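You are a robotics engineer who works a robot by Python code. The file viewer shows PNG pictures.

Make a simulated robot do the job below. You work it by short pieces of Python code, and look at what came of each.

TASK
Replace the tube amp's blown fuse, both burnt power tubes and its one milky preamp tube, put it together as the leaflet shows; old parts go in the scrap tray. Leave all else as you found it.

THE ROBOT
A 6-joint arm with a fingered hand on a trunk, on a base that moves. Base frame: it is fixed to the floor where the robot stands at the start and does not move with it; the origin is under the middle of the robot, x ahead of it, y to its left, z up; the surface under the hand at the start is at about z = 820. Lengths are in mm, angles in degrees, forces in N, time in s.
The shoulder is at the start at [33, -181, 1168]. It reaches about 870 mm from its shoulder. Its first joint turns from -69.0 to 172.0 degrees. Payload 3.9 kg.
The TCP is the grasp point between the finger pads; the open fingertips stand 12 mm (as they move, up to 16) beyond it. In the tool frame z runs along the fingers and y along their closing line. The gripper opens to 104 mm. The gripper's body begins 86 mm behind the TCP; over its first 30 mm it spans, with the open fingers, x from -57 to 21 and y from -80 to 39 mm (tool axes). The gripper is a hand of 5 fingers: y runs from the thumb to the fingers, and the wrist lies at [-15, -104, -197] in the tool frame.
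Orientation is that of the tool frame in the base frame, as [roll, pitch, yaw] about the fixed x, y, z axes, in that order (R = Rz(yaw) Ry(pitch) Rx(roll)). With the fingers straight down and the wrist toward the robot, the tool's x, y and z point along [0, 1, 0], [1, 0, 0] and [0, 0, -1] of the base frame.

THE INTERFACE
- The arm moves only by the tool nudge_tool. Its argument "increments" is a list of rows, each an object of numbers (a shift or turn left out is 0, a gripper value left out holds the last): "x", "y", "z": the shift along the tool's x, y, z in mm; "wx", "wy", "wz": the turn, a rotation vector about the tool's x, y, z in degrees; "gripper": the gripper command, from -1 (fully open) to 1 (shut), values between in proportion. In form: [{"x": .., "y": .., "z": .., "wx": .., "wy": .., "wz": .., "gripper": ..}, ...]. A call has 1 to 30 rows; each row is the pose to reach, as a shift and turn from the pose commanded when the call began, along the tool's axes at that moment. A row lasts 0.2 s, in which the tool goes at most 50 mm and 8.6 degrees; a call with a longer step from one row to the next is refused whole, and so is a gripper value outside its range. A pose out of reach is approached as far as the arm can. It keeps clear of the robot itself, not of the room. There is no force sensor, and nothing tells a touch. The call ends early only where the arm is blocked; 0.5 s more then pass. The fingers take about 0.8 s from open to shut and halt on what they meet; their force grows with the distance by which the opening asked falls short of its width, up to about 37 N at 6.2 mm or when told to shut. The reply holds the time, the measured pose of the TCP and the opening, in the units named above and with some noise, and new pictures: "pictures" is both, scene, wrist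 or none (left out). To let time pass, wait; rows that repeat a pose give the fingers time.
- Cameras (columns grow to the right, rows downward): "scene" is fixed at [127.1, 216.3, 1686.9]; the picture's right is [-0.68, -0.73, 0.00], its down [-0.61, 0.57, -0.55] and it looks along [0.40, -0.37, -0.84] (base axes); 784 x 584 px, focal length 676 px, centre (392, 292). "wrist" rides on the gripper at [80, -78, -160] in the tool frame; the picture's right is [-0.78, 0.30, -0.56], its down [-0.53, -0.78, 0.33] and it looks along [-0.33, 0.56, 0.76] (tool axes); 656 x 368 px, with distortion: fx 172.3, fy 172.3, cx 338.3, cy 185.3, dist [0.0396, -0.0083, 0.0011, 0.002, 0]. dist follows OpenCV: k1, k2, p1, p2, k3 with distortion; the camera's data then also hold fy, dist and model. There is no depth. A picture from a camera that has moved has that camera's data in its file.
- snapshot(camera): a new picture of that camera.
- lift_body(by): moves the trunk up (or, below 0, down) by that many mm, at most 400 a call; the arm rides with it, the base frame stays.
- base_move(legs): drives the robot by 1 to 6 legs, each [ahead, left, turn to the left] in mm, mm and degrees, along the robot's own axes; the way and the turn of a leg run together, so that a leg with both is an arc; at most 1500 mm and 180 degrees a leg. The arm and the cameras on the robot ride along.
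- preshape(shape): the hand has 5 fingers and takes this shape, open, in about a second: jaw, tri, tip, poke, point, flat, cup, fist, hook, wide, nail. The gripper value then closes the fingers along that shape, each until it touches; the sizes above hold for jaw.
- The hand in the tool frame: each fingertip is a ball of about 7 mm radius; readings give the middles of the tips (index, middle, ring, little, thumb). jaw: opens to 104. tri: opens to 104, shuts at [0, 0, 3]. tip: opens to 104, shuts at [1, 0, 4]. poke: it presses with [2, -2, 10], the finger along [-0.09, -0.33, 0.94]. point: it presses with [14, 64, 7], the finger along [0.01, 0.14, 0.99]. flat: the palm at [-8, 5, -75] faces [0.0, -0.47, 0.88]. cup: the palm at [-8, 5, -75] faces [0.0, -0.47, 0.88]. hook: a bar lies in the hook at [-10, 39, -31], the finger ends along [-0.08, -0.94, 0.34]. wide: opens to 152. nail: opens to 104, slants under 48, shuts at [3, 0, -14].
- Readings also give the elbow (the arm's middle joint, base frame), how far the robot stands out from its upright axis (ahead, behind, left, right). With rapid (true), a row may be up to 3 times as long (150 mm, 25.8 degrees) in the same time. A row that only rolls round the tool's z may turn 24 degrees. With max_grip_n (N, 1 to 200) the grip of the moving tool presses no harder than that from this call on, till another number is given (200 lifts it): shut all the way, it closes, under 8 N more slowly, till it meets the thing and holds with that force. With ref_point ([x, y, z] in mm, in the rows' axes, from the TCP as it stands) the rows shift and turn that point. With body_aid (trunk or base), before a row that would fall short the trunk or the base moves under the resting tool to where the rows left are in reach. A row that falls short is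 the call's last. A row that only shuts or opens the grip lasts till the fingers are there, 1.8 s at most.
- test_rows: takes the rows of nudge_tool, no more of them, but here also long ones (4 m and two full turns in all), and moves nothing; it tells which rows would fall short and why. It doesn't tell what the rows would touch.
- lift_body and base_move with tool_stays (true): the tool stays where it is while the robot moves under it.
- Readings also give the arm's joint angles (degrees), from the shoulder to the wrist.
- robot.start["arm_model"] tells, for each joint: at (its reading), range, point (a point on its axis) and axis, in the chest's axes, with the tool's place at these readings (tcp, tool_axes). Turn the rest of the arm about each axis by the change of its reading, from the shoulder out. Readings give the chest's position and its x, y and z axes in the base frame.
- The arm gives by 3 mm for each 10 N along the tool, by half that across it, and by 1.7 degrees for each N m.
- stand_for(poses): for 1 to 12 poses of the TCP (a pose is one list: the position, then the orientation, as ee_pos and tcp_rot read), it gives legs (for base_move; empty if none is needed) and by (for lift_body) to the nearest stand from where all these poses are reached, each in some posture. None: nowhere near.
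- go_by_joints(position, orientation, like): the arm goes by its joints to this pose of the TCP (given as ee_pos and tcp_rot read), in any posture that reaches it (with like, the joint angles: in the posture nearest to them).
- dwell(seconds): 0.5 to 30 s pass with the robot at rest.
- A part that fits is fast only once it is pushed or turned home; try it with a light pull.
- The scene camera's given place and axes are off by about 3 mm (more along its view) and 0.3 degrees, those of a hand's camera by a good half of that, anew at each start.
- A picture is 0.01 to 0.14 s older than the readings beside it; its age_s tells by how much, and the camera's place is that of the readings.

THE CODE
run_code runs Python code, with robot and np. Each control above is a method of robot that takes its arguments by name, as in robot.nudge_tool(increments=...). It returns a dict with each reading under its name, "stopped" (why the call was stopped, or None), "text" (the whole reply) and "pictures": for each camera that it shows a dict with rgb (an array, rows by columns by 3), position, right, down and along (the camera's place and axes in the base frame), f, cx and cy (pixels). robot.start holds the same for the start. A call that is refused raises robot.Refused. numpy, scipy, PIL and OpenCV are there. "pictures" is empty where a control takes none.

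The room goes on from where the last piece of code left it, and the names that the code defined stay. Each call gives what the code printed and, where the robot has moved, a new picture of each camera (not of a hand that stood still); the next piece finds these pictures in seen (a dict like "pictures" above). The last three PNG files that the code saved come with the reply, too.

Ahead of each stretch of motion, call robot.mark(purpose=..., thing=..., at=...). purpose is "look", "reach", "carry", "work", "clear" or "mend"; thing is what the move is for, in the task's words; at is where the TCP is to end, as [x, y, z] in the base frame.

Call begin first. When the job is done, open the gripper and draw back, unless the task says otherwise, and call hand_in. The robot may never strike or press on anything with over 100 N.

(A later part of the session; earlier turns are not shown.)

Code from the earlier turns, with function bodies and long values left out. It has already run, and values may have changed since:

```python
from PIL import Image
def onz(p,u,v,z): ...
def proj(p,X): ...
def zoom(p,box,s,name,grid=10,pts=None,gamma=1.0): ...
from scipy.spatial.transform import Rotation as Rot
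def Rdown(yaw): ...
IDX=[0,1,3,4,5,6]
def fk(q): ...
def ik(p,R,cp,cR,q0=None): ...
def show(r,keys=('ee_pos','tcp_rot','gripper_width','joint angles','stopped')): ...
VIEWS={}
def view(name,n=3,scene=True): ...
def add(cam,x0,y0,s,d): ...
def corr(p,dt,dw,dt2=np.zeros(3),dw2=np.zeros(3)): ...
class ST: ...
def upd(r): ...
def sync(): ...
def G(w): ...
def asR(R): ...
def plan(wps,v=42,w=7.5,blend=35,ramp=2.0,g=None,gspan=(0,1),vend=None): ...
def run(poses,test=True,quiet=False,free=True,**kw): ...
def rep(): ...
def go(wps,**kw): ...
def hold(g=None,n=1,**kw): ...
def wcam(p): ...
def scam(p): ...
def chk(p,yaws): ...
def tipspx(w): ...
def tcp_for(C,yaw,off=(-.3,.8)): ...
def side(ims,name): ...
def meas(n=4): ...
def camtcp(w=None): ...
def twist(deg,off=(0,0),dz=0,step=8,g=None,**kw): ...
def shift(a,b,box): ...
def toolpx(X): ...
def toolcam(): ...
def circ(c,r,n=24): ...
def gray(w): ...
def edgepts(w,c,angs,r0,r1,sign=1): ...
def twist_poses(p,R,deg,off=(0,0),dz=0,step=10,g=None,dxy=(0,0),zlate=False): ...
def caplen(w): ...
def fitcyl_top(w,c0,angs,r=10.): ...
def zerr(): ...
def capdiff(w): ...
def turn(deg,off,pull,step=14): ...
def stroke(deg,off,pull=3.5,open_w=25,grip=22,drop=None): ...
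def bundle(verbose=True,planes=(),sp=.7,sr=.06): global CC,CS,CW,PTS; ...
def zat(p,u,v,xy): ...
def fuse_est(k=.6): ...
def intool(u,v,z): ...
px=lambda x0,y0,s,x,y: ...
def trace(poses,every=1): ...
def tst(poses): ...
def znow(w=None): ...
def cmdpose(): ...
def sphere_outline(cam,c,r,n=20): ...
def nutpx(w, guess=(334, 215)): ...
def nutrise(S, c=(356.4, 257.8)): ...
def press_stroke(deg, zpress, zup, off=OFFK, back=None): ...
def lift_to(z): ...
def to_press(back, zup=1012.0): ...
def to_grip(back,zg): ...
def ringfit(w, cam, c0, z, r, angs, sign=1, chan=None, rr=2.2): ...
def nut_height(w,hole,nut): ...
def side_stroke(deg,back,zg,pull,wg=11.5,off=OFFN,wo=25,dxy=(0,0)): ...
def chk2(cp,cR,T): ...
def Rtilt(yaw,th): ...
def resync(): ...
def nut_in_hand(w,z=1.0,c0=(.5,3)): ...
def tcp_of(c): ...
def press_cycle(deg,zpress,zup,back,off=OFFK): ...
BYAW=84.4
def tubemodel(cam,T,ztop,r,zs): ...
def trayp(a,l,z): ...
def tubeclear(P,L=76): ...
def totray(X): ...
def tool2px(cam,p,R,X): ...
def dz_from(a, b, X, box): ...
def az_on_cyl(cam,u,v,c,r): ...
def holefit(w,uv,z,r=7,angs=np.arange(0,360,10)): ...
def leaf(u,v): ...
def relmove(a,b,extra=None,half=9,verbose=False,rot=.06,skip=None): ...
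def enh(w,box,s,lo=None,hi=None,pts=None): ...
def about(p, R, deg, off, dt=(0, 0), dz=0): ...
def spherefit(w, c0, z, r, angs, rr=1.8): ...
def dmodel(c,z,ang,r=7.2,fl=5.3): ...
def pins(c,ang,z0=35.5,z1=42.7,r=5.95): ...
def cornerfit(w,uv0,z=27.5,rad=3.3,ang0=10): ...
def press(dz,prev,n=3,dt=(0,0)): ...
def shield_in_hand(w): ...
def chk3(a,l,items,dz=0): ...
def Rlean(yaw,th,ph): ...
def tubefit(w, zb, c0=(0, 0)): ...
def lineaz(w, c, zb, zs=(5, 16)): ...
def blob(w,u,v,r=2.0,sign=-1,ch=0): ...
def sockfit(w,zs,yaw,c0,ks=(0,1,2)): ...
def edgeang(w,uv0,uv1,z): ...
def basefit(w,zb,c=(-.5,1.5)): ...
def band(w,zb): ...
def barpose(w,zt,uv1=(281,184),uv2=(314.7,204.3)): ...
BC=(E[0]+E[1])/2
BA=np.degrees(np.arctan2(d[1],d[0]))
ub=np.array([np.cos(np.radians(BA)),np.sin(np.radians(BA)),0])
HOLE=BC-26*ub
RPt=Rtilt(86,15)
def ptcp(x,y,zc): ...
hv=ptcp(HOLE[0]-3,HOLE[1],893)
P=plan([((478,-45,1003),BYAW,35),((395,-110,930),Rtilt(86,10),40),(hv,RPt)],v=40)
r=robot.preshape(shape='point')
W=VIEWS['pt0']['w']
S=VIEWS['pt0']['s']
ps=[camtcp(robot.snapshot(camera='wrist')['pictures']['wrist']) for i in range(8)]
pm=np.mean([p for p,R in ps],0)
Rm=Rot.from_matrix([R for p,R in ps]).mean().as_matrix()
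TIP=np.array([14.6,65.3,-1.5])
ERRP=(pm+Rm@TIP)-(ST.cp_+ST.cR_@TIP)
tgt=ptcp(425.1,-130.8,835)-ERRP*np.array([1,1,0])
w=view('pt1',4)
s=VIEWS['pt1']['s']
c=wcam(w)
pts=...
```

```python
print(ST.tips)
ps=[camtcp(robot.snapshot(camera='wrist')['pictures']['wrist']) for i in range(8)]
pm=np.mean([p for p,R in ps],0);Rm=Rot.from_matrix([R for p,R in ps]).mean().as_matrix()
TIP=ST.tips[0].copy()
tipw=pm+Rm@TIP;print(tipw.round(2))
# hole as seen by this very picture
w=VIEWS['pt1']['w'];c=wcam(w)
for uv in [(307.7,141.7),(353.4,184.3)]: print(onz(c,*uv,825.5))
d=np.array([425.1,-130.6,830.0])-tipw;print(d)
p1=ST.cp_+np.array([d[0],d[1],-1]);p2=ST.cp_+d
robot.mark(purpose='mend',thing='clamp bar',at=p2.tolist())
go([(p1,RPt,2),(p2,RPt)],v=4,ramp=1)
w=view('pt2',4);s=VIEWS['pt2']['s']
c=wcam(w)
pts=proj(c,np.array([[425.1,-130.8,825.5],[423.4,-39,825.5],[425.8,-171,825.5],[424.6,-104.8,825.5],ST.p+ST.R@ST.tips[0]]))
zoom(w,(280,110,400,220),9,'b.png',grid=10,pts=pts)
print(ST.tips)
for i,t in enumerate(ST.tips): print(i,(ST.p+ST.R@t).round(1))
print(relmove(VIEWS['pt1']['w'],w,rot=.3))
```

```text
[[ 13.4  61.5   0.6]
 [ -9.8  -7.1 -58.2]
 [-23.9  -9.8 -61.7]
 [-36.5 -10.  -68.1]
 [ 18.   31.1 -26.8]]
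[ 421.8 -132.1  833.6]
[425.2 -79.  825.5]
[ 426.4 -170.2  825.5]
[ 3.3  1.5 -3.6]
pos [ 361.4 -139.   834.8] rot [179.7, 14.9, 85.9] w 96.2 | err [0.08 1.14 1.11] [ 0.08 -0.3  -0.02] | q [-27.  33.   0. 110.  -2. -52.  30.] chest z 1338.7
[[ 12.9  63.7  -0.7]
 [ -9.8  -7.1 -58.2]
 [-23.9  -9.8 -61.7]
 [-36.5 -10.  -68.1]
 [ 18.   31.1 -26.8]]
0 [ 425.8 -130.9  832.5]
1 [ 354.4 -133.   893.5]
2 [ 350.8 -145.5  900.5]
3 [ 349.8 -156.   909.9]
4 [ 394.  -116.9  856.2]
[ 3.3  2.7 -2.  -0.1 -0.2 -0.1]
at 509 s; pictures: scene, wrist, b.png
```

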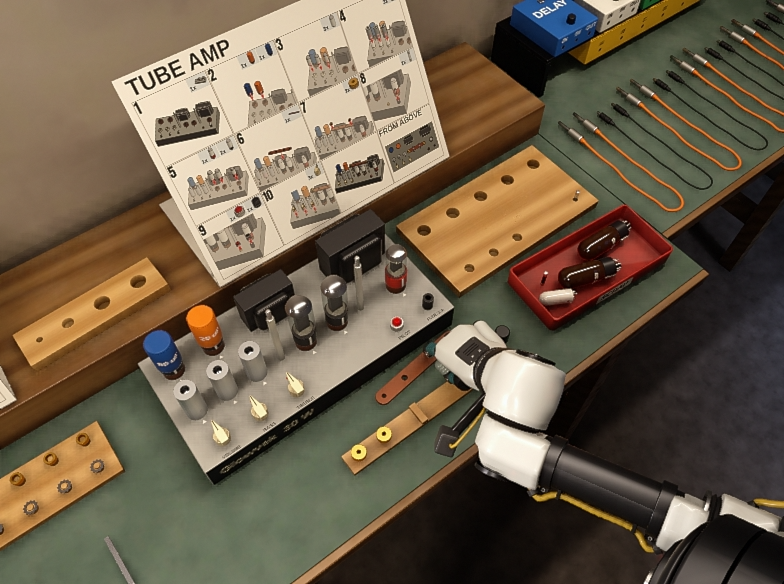

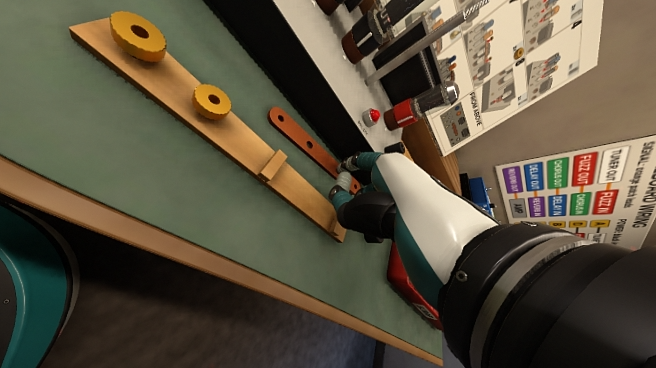

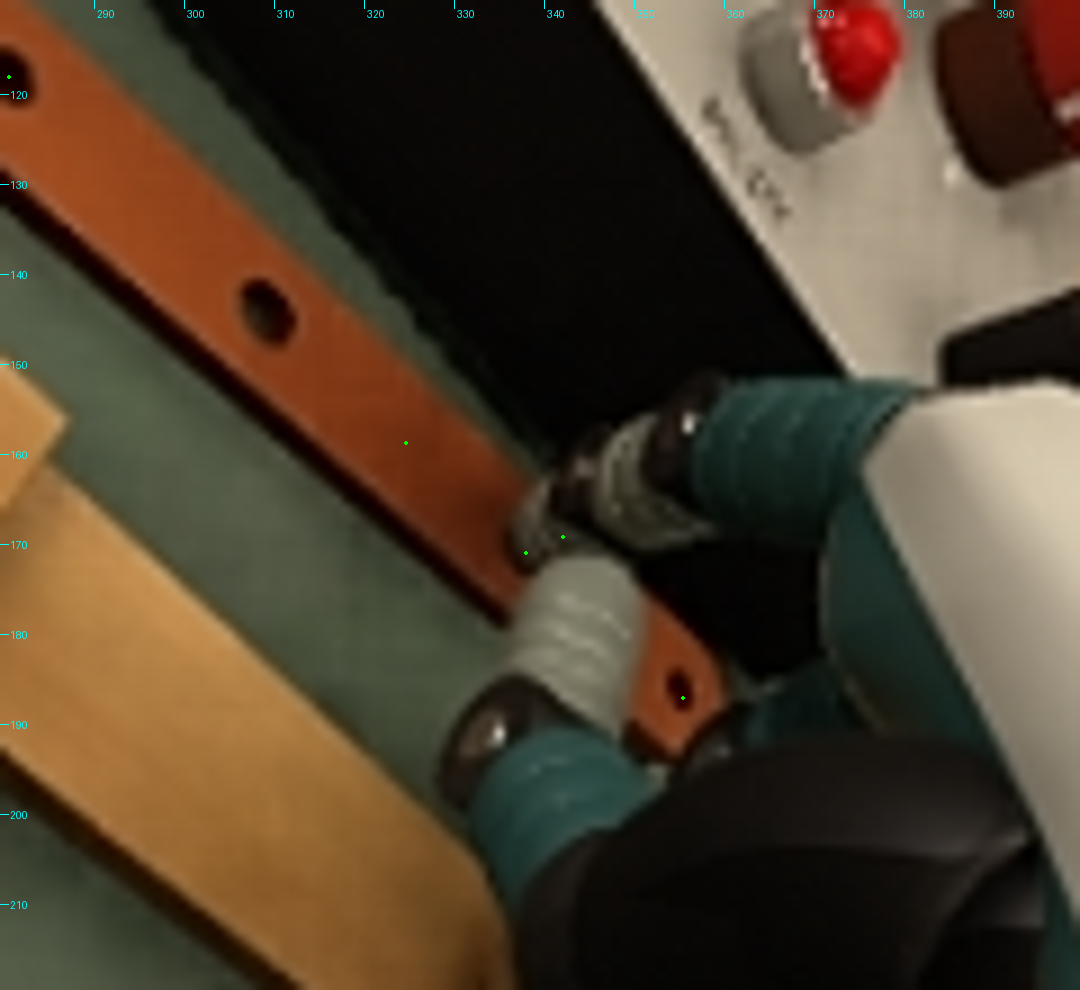

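```python
P_DR0=ST.cp_.copy();P_DR1=P_DR0+np.array([-8.8,-106.2,0])
robot.mark(purpose='mend',thing='clamp bar',at=P_DR1.tolist())
go([(P_DR0+(P_DR1-P_DR0)*.3+np.array([-1,0,0]),RPt)],v=8,ramp=1.5)
w=view('pt3',4);s=VIEWS['pt3']['s']
c=wcam(w)
zoom(w,(250,90,400,220),7,'b.png',grid=10)
zoom(s,(360,270,520,430),7,'a.png',grid=20)
print(ST.tips[0],(ST.p+ST.R@ST.tips[0]).round(1))
```

```text
pos [ 357.6 -170.4  834.8] rot [179.7, 15.0, 86.0] w 96.2 | err [-0.08  1.6   1.11] [-0.02 -0.29  0.08] | q [-30.  40.   0. 108.   0. -47.  36.] chest z 1338.6
[13.  62.1 -1.3] [ 420.4 -161.8  833. ]
at 511 s; pictures: scene, wrist, b.png, a.png
```

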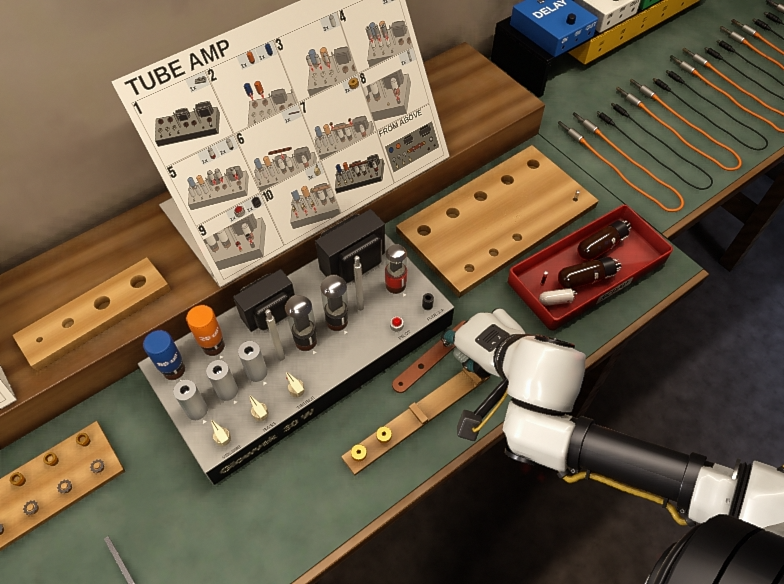

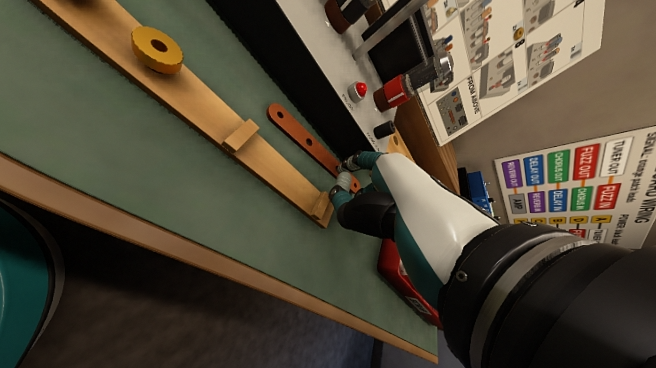

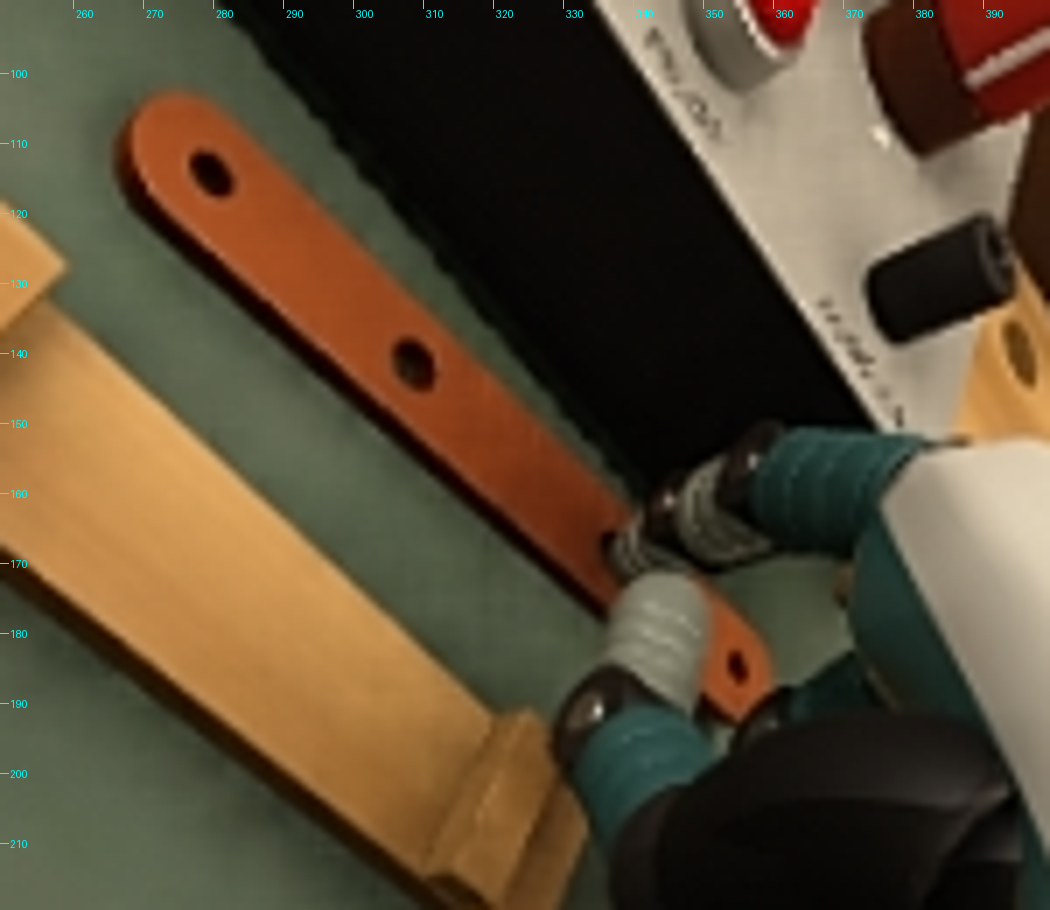

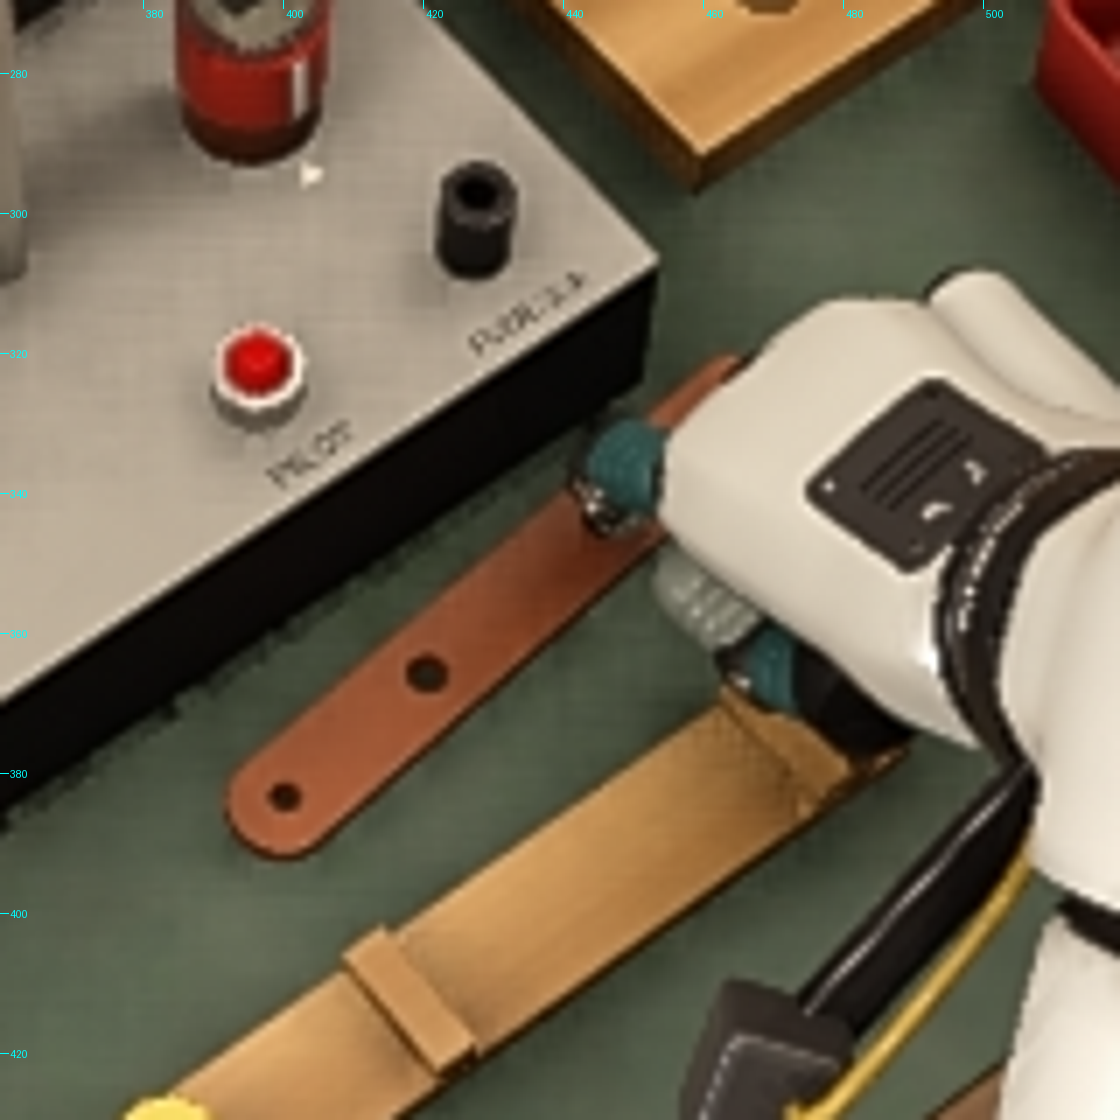

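```python
go([(P_DR1,RPt)],v=10,ramp=1.5)
w=view('pt4',4);s=VIEWS['pt4']['s']
c=wcam(w)
zoom(w,(250,90,400,220),7,'b.png',grid=10)
zoom(s,(390,240,570,410),6,'a.png',grid=20)
print(ST.tips[0],(ST.p+ST.R@ST.tips[0]).round(1))
```

```text
pos [ 352.7 -245.   836.2] rot [179.7, 14.9, 86.0] w 96.2 | err [0.18 1.34 2.51] [ 0.08 -0.3   0.08] | q [-38.  55.   0.  99.   4. -34.  49.] chest z 1338.1
[14.1 61.6  0.5] [ 415.1 -235.7  832.4]
at 513 s; pictures: scene, wrist, b.png, a.png
```

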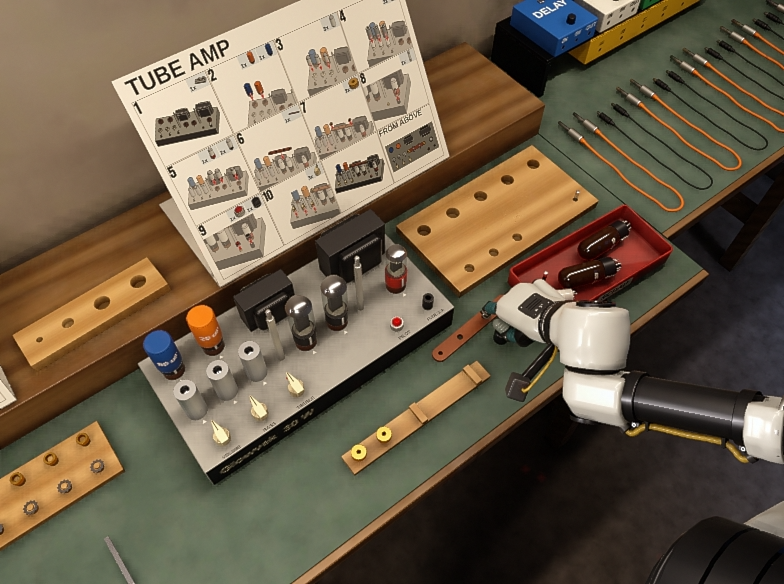

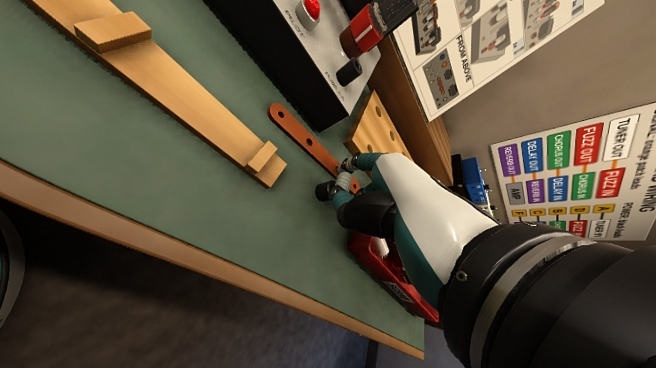

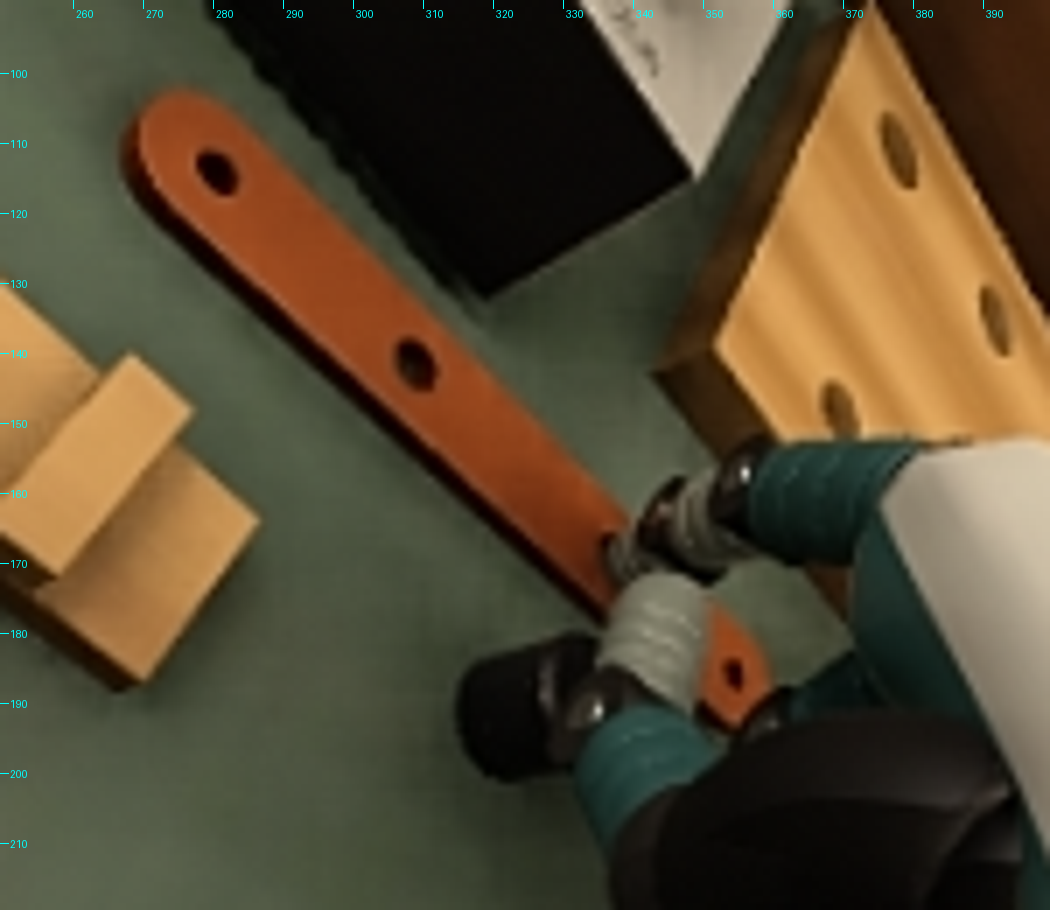

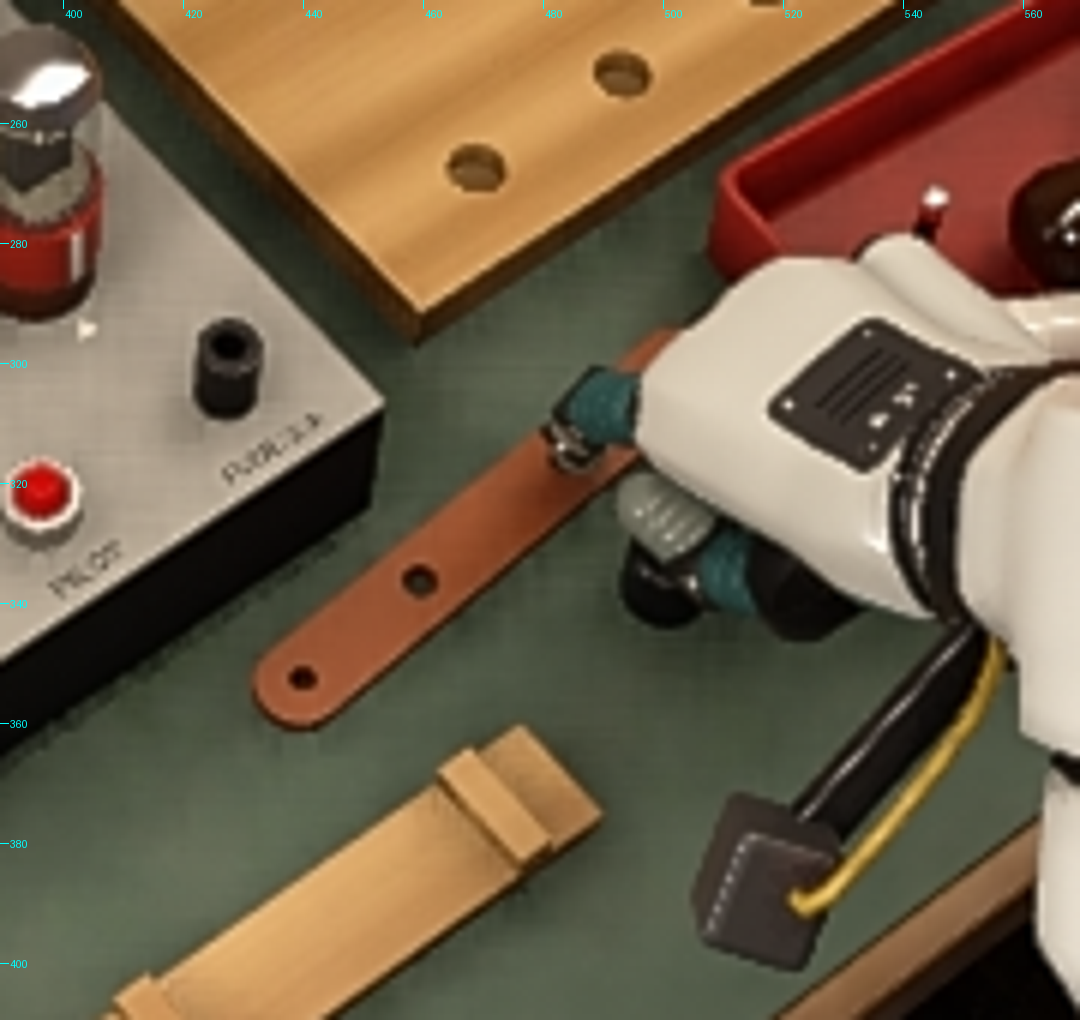

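```python
w=VIEWS['pt4']['w'];s=VIEWS['pt4']['s'];c=wcam(w)
hs=[]
for uv,r in [((280.5,114.2),3.5),((309,141.5),4.5),((354.3,185.6),3.5)]:
    p=onz(c,*uv,825.5);f=ringfit(w,c,p[:2],825.5,r,np.arange(0,360,12),rr=1.5,chan=(1,0,0),sign=1);print(p,f);hs.append(f[0])
for uv in [(439.8,352.4),(459.3,336.1)]: print(onz(CC['S'],*uv,825.5))
print('chassis corner',onz(c,318.5,132.3,821),onz(c,349,115,873.6),'board',onz(c,343,143,821),'cap',onz(c,321.5,191,821))
```

```text
[ 416.9 -144.1  825.5] (array([ 416.9, -144.2]), np.float64(0.3596411044213128), np.float64(-0.3596411044213128))
[ 417.  -184.   825.5] (array([ 416.7, -184.2]), np.float64(0.2760430672819614), np.float64(-0.2760430672819614))
[ 416.1 -274.9  825.5] (array([ 416.1, -275.1]), np.float64(0.4341359040997437), np.float64(-0.4341359040997437))
[ 417.7 -144.1  825.5]
[ 417.4 -184.1  825.5]
chassis corner [ 444.4 -191.8  821. ] [ 438.9 -190.2  873.6] board [ 467.  -234.1  821. ] cap [ 377.2 -227.3  821. ]
at 513 s; pictures: none, as the robot has not moved
```

```python
P2=ST.cp_+np.array([-14,0,0])
robot.mark(purpose='mend',thing='clamp bar',at=P2.tolist())
go([(P2,RPt)],v=5,ramp=1)
w=view('pt5',4);s=VIEWS['pt5']['s']
c=wcam(w)
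zoom(w,(250,90,400,220),7,'b.png',grid=10)
zoom(s,(390,240,570,410),6,'a.png',grid=20)
print(ST.tips[0],(ST.p+ST.R@ST.tips[0]).round(1))
```

```text
pos [ 339.  -245.1  832.9] rot [179.7, 14.9, 85.9] w 0.0 | err [ 0.48  1.24 -0.79] [ 0.08 -0.3  -0.02] | q [-42.  57.   0. 100.  -1. -32.  56.] chest z 1338.1
[14.1 62.7  0.3] [ 402.5 -236.   829.3]
at 515 s; pictures: scene, wrist, b.png, a.png
```

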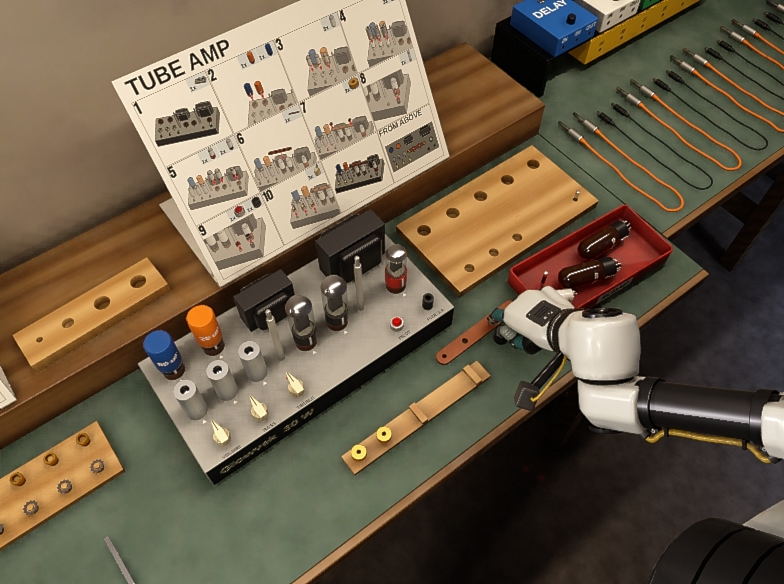

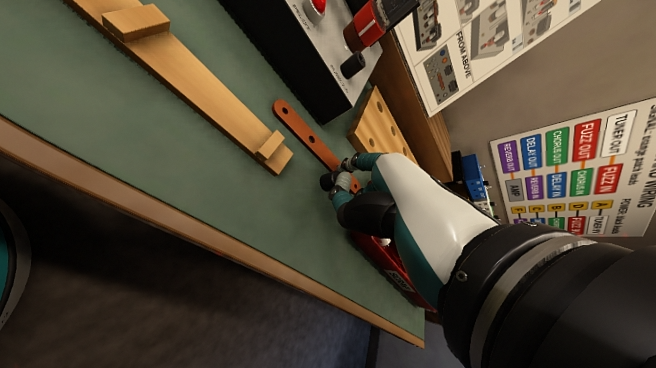

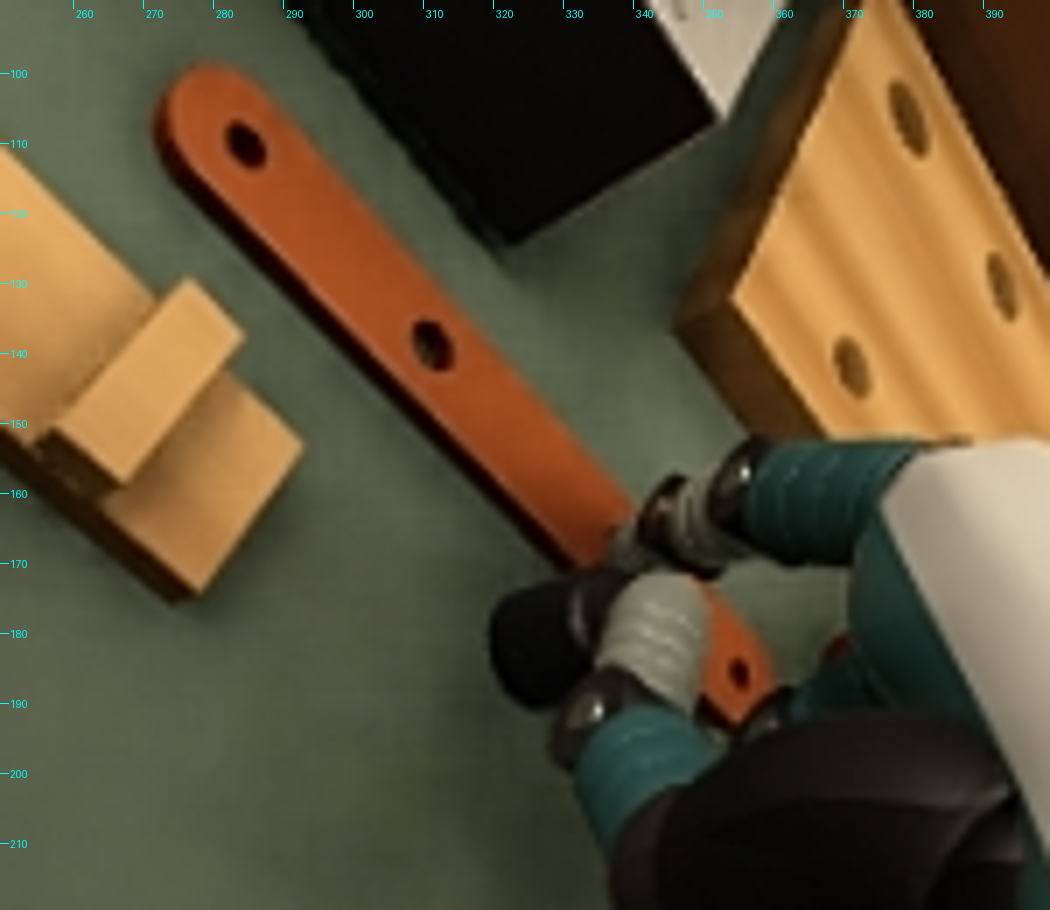

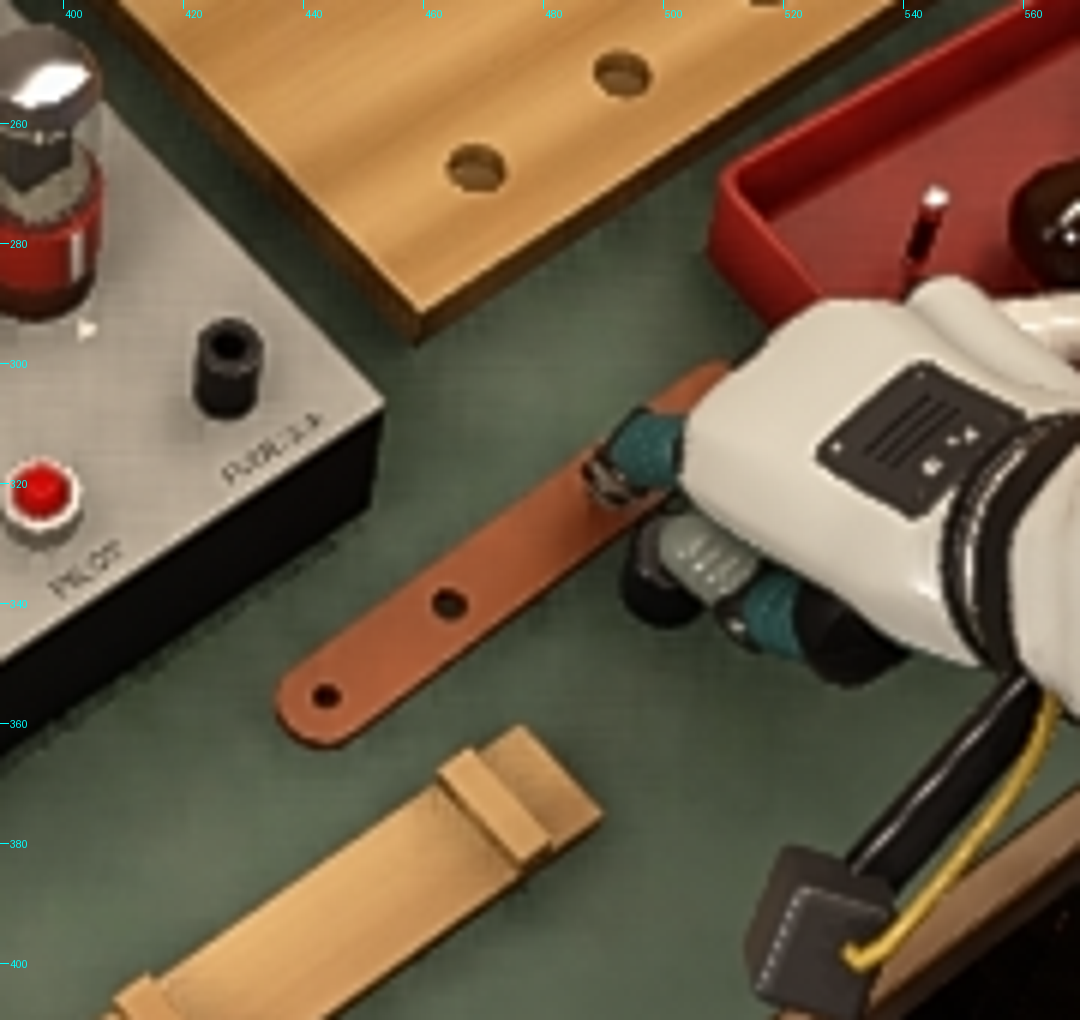

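```python
w=VIEWS['pt5']['w'];s=VIEWS['pt5']['s'];c=wcam(w)
hs=[]
for uv,r in [((284.6,110.2),3.5),((311.4,138.8),4.5),((354.9,185.6),3.5)]:
    p=onz(c,*uv,825.5);f=ringfit(w,c,p[:2],825.5,r,np.arange(0,360,12),rr=1.5,chan=(1,0,0),sign=1);print(p,f);hs.append(f[0])
for uv in [(443.8,355.4),(464.4,340.1)]: print(onz(CC['S'],*uv,825.5))
d=hs[0]-hs[2];BA=np.degrees(np.arctan2(d[1],d[0]));BC=(hs[0]+hs[2])/2;print(BC,BA,np.linalg.norm(d))
RN=Rdown(BA)
print(RN.round(3))
hov=np.array([BC[0],BC[1]-3,895.])
P=plan([(ST.cp_+np.array([0,0,30]),RPt,15),(hov,RN)],v=25)
trace(P);print(tst(P))
print(chk3 if False else '')
P2=[(np.array([BC[0],BC[1]-3,z]),RN,None) for z in (880,860,840,825,815)]
print(tst(P+P2))
trace(P+P2)
```

```text
[ 411.1 -144.7  825.5] (array([ 411. , -144.9]), np.float64(0.2920473309359961), np.float64(-0.2920473309359961))
[ 408.8 -184.7  825.5] (array([ 408.5, -184.7]), np.float64(0.19989859563027723), np.float64(-0.19989859563027723))
[ 402.8 -275.3  825.5] (array([ 403.1, -275.6]), np.float64(0.34746331319934787), np.float64(-0.34746331319934787))
[ 410.3 -144.9  825.5]
[ 407.7 -184.7  825.5]
[ 407.1 -210.3] 86.55015780218909 130.92365773242307
[[ 0.1  1.   0. ]
 [ 1.  -0.1 -0. ]
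 [-0.   0.  -1. ]]
[ 339. -246.  839.] [-42.  58. 100.   1. -32.  56.] e0 elbow[ -31. -222. 1191.]
[ 339. -246.  856.] [-49.  67. 101.  -4. -31.  70.] e0 elbow[ -12. -242. 1231.]
[ 353. -239.  870.] [-57.  79. 100. -11. -26.  92.] e1 elbow[  34. -257. 1280.]
[ 371. -231.  878.] [-54.  80. 100.  -5. -23.  89.] e0 elbow[  40. -257. 1282.]
[ 388. -222.  887.] [-57.  87.  96. -13. -16. 107.] e0 elbow[  72. -258. 1306.]
[ 402. -216.  893.] [-59.  93.  91. -29. -10. 129.] e0 elbow[  97. -255. 1321.]
[ 407. -213.  895.] [-59.  96.  87. -49.  -6. 153.] e0 elbow[ 112. -252. 1331.]
["would fall short: row 3, 4 (row 3: the arm can't take that pose from this posture; short by 7.0 mm and 1.0 degrees; another posture of the arm reaches the last pose; with body_aid the robot looks for "]

["would fall short: row 3, 4 (row 3: the arm can't take that pose from this posture; short by 7.0 mm and 1.0 degrees; another posture of the arm reaches the last pose; with body_aid the robot looks for "]
[ 339. -246.  839.] [-42.  58. 100.   1. -32.  56.] e0 elbow[ -31. -222. 1191.]
[ 339. -246.  856.] [-49.  67. 101.  -4. -31.  70.] e0 elbow[ -12. -242. 1231.]
[ 353. -239.  870.] [-57.  79. 100. -11. -26.  92.] e1 elbow[  34. -257. 1280.]
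[ 371. -231.  878.] [-54.  80. 100.  -5. -23.  89.] e0 elbow[  40. -257. 1282.]
[ 388. -222.  887.] [-57.  87.  96. -13. -16. 107.] e0 elbow[  72. -258. 1306.]
[ 402. -216.  893.] [-59.  93.  91. -29. -10. 129.] e0 elbow[  97. -255. 1321.]
[ 407. -213.  895.] [-59.  96.  87. -49.  -6. 153.] e0 elbow[ 112. -252. 1331.]
[ 407. -213.  880.] [-65. 103.  85. -60. -11. 172.] e6 elbow[ 147. -240. 1343.]
[ 407. -213.  860.] [-66. 102.  86. -60. -11. 172.] e20 elbow[ 145. -241. 1341.]
[ 407. -213.  840.] [-66. 101.  86. -61. -11. 172.] e38 elbow[ 140. -243. 1339.]
[ 407. -213.  825.] [-66. 101.  86. -62. -11. 172.] e52 elbow[ 136. -245. 1337.]
[ 407. -213.  815.] [-66. 100.  86. -63. -11. 172.] e61 elbow[ 133. -245. 1336.]
at 515 s; pictures: scene, wrist
```

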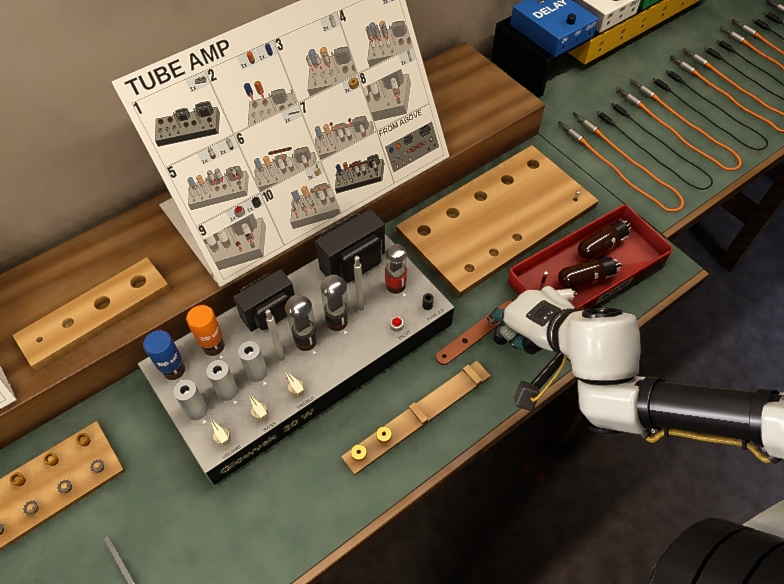

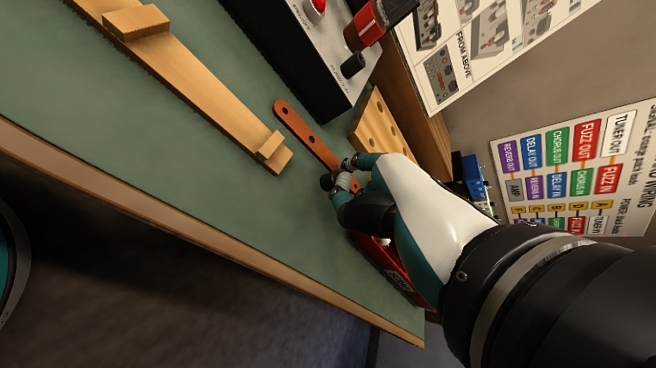

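```python
def qs(p,R,q=None):
    q,e,pts=ik(np.array(p,float),R,ST.cp,ST.cR,ST.q.copy() if q is None else q);return q[IDX].round(0),round(float(e),1)
for p in [(370,-215,868),(370,-200,868),(370,-180,868),(385,-205,865),(407,-212,868),(407,-212,850),(407,-212,830),(407,-212,815),(407,-180,900),(407,-150,950)]:
    print(p,qs(p,RN),qs(p,Rtilt(BA,8)))
```

```text
(370, -215, 868) (array([-47.,  72., 101.,  13., -19.,  67.]), 0.0) (array([-41.,  65., 104.,  11., -32.,  57.]), 0.0)
(370, -200, 868) (array([-45.,  69., 104.,  15., -23.,  63.]), 0.0) (array([-39.,  61., 107.,  12., -36.,  53.]), 0.0)
(370, -180, 868) (array([-42.,  65., 107.,  17., -29.,  57.]), 0.0) (array([-36.,  57., 109.,  12., -41.,  48.]), 0.0)
(385, -205, 865) (array([-37.,  64., 102.,  26., -28.,  47.]), 0.0) (array([-33.,  57., 105.,  17., -38.,  43.]), 0.0)
(407, -212, 868) (array([-29.,  60., 100.,  34., -33.,  35.]), 0.0) (array([-26.,  55., 102.,  22., -41.,  35.]), 0.0)
(407, -212, 850) (array([-26.,  55.,  97.,  35., -34.,  29.]), 0.0) (array([-24.,  50.,  99.,  22., -41.,  30.]), 0.0)
(407, -212, 830) (array([-22.,  51.,  94.,  35., -35.,  23.]), 0.0) (array([-21.,  46.,  95.,  21., -40.,  26.]), 0.0)
(407, -212, 815) (array([-20.,  48.,  91.,  35., -35.,  19.]), 0.0) (array([-19.,  43.,  93.,  21., -39.,  23.]), 0.0)
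(407, -180, 900) (array([-35.,  68., 108.,  26., -34.,  52.]), 0.0) (array([-29.,  59., 110.,  19., -46.,  43.]), 0.0)
(407, -150, 950) (array([-39.,  78., 116.,  22., -40.,  67.]), 15.1) (array([-38.,  76., 119.,  16., -48.,  65.]), 3.2)
at 515 s; pictures: none, as the robot has not moved
```

```python
hov=np.array([380,-222,864.])
P=plan([(ST.cp_+np.array([2,1,14]),RPt,7),(hov,Rtilt(BA,8))],v=22)
trace(P);t=tst(P);print(t)
if 'fall short' not in t[0] or 'no row' in t[0]:
    robot.mark(purpose='mend',thing='clamp bar',at=hov.tolist())
    run(P)
    r=robot.preshape(shape='nail');upd(r);ST.g=-1.
    print(r['text'])
    w=view('nl0',4);s=VIEWS['nl0']['s']
    zoom(s,(390,240,570,410),6,'a.png',grid=20)
```

```text
[ 339. -246.  839.] [-42.  58. 100.   1. -32.  55.] e0 elbow[ -31. -221. 1189.]
[ 347. -242.  850.] [-43.  62. 101.   2. -32.  58.] e0 elbow[ -21. -230. 1204.]
[ 363. -232.  857.] [-40.  62. 102.   9. -33.  53.] e0 elbow[ -14. -229. 1200.]
[ 376. -225.  862.] [-37.  61. 102.  15. -33.  49.] e0 elbow[  -8. -227. 1195.]
[ 380. -222.  864.] [-36.  61. 103.  16. -34.  48.] e0 elbow[  -6. -227. 1193.]
['every row is in reach']
pos [ 378.7 -220.4  864.8] rot [180.0, 8.1, 86.6] w 96.0 | err [-1.3  1.6  0.8] [-0.1   0.01  0.05] | q [-38.  63.   0. 104.  14. -33.  52.] chest z 1338.3
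clock: 518.0
ee_pos: [378.8, -220.1, 864.9]
tcp_rot: [180.0, 8.0, 86.6]
gripper_width: 98.6
shape: nail
fingertips: [[2.1, 59.3, 2.4], [-9.0, -3.9, -47.6], [-24.6, -8.3, -55.3], [-36.4, -9.3, -64.6], [0.6, -52.5, 3.4]]
joint angles: [-38.4, 63.0, 0.0, 103.7, 14.1, -33.1, 51.6]
elbow: [-3.8, -232.3, 1205.4]
trunk travel left (down, up): [-441.0, 16.0]
robot x, y, heading: [-1.3, 249.3, 6.9]
stands out: [388.0, 287.0, 284.0, 567.0]
chest position: [-31.0, 240.0, 1338.3]
chest axes: [[0.9922, 0.1243, -0.0005], [-0.1243, 0.9922, 0.0041], [0.001, -0.004, 1.0]]
at 518 s; pictures: scene, wrist, a.png
```

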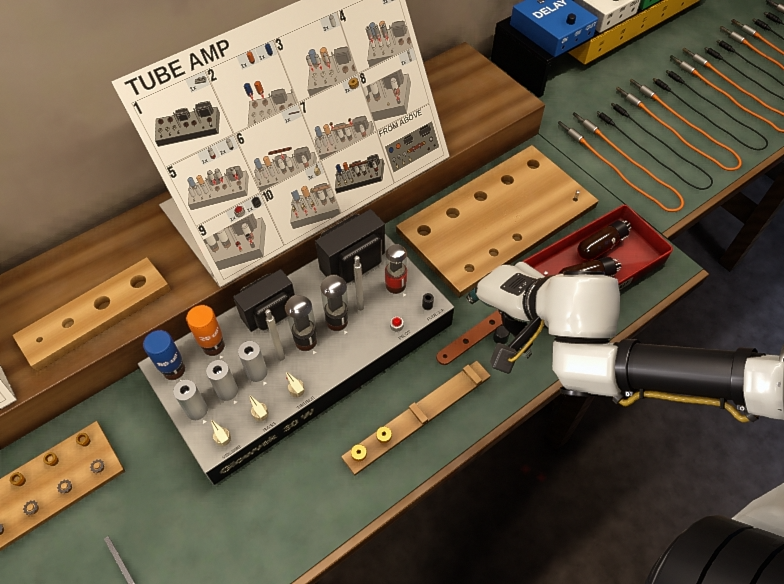

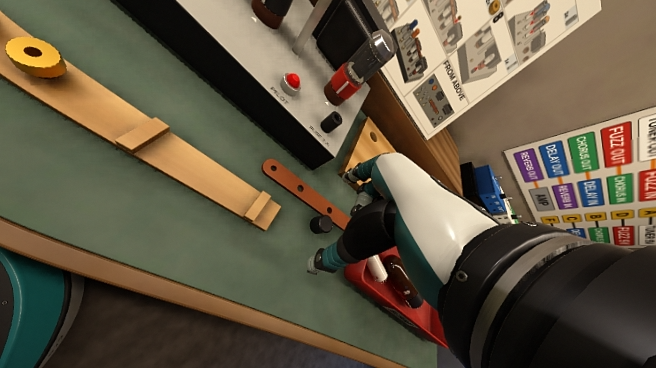

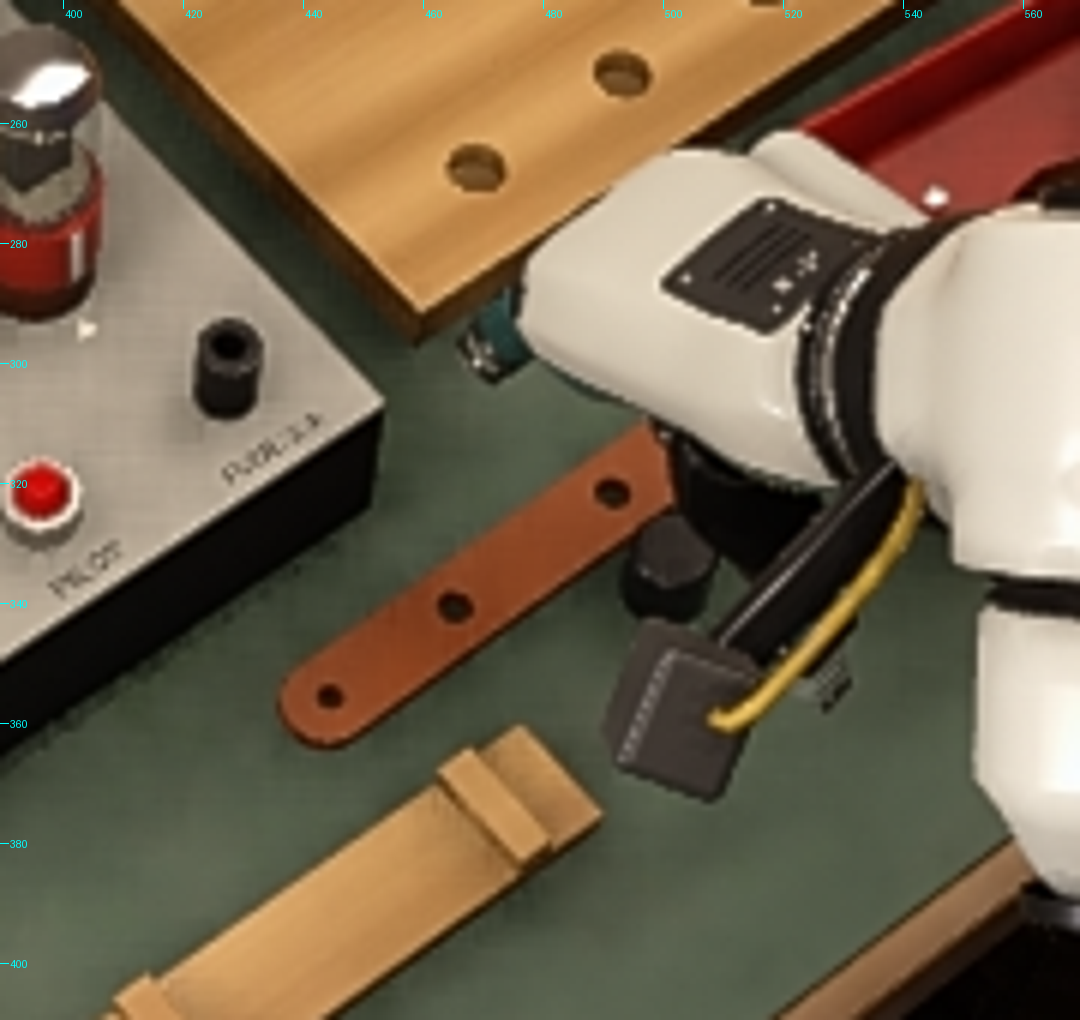

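```python
w=VIEWS['nl0']['w'];s=VIEWS['nl0']['s'];c=wcam(w)
hs=[]
for P0,r in [((410.5,-145),3.5),((408,-185),4.5),((404.5,-236.5),4.5)]:
    f=ringfit(w,c,P0,825.5,r,np.arange(0,360,12),rr=2,chan=(1,0,0),sign=1);print(f);hs.append(f[0])
ss=[onz(CC['S'],*uv,825.5)[:2] for uv in [(444.4,355.5),(465.2,340.5),(491.4,321.5)]];print(ss)
BC=((hs[1]+hs[2])/2+(ss[1]+ss[2])/2)/2;d=(hs[0]-hs[2])+(ss[0]-ss[2]);BA=np.degrees(np.arctan2(d[1],d[0]));print(BC,BA)
RN=Rdown(BA)
hov=np.array([BC[0],BC[1]-3,853.])
P=plan([(hov,RN)],v=10,w=3,g=G(33),gspan=(0,.8))
print(tst(P))
robot.mark(purpose='mend',thing='clamp bar',at=hov.tolist())
run(P)
print(ST.tips)
w=view('nl1',4);s=VIEWS['nl1']['s']
zoom(s,(390,240,570,410),6,'a.png',grid=20)
zoom(w,(260,110,420,270),7,'b.png',grid=10)
```

```text
(array([ 409.2, -144.4]), np.float64(0.29018675227401625), np.float64(-0.29018675227401625))
(array([ 405.9, -183.9]), np.float64(0.20494080201778742), np.float64(-0.20494080201778742))
(array([ 401.7, -235.2]), np.float64(0.21716097167039017), np.float64(-0.21716097167039017))
[array([ 409.6, -145.4]), array([ 406.5, -185.1]), array([ 402.5, -236.8])]
[ 404.1 -210.2] 85.4078432016956
['every row is in reach']
pos [ 404.1 -214.3  852.1] rot [-180.0, 0.1, 85.6] w 37.0 | err [-0.04 -1.06 -0.9 ] [-0.1   0.01  0.19] | q [-28.  57.   0.  99.  31. -34.  35.] chest z 1338.3
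[[  2.5  22.6 -15.3]
 [ -9.   -3.5 -49. ]
 [-24.8  -6.9 -56.4]
 [-35.9  -8.7 -62.9]
 [  0.3 -25.6 -16. ]]
at 520 s; pictures: scene, wrist, a.png, b.png
```

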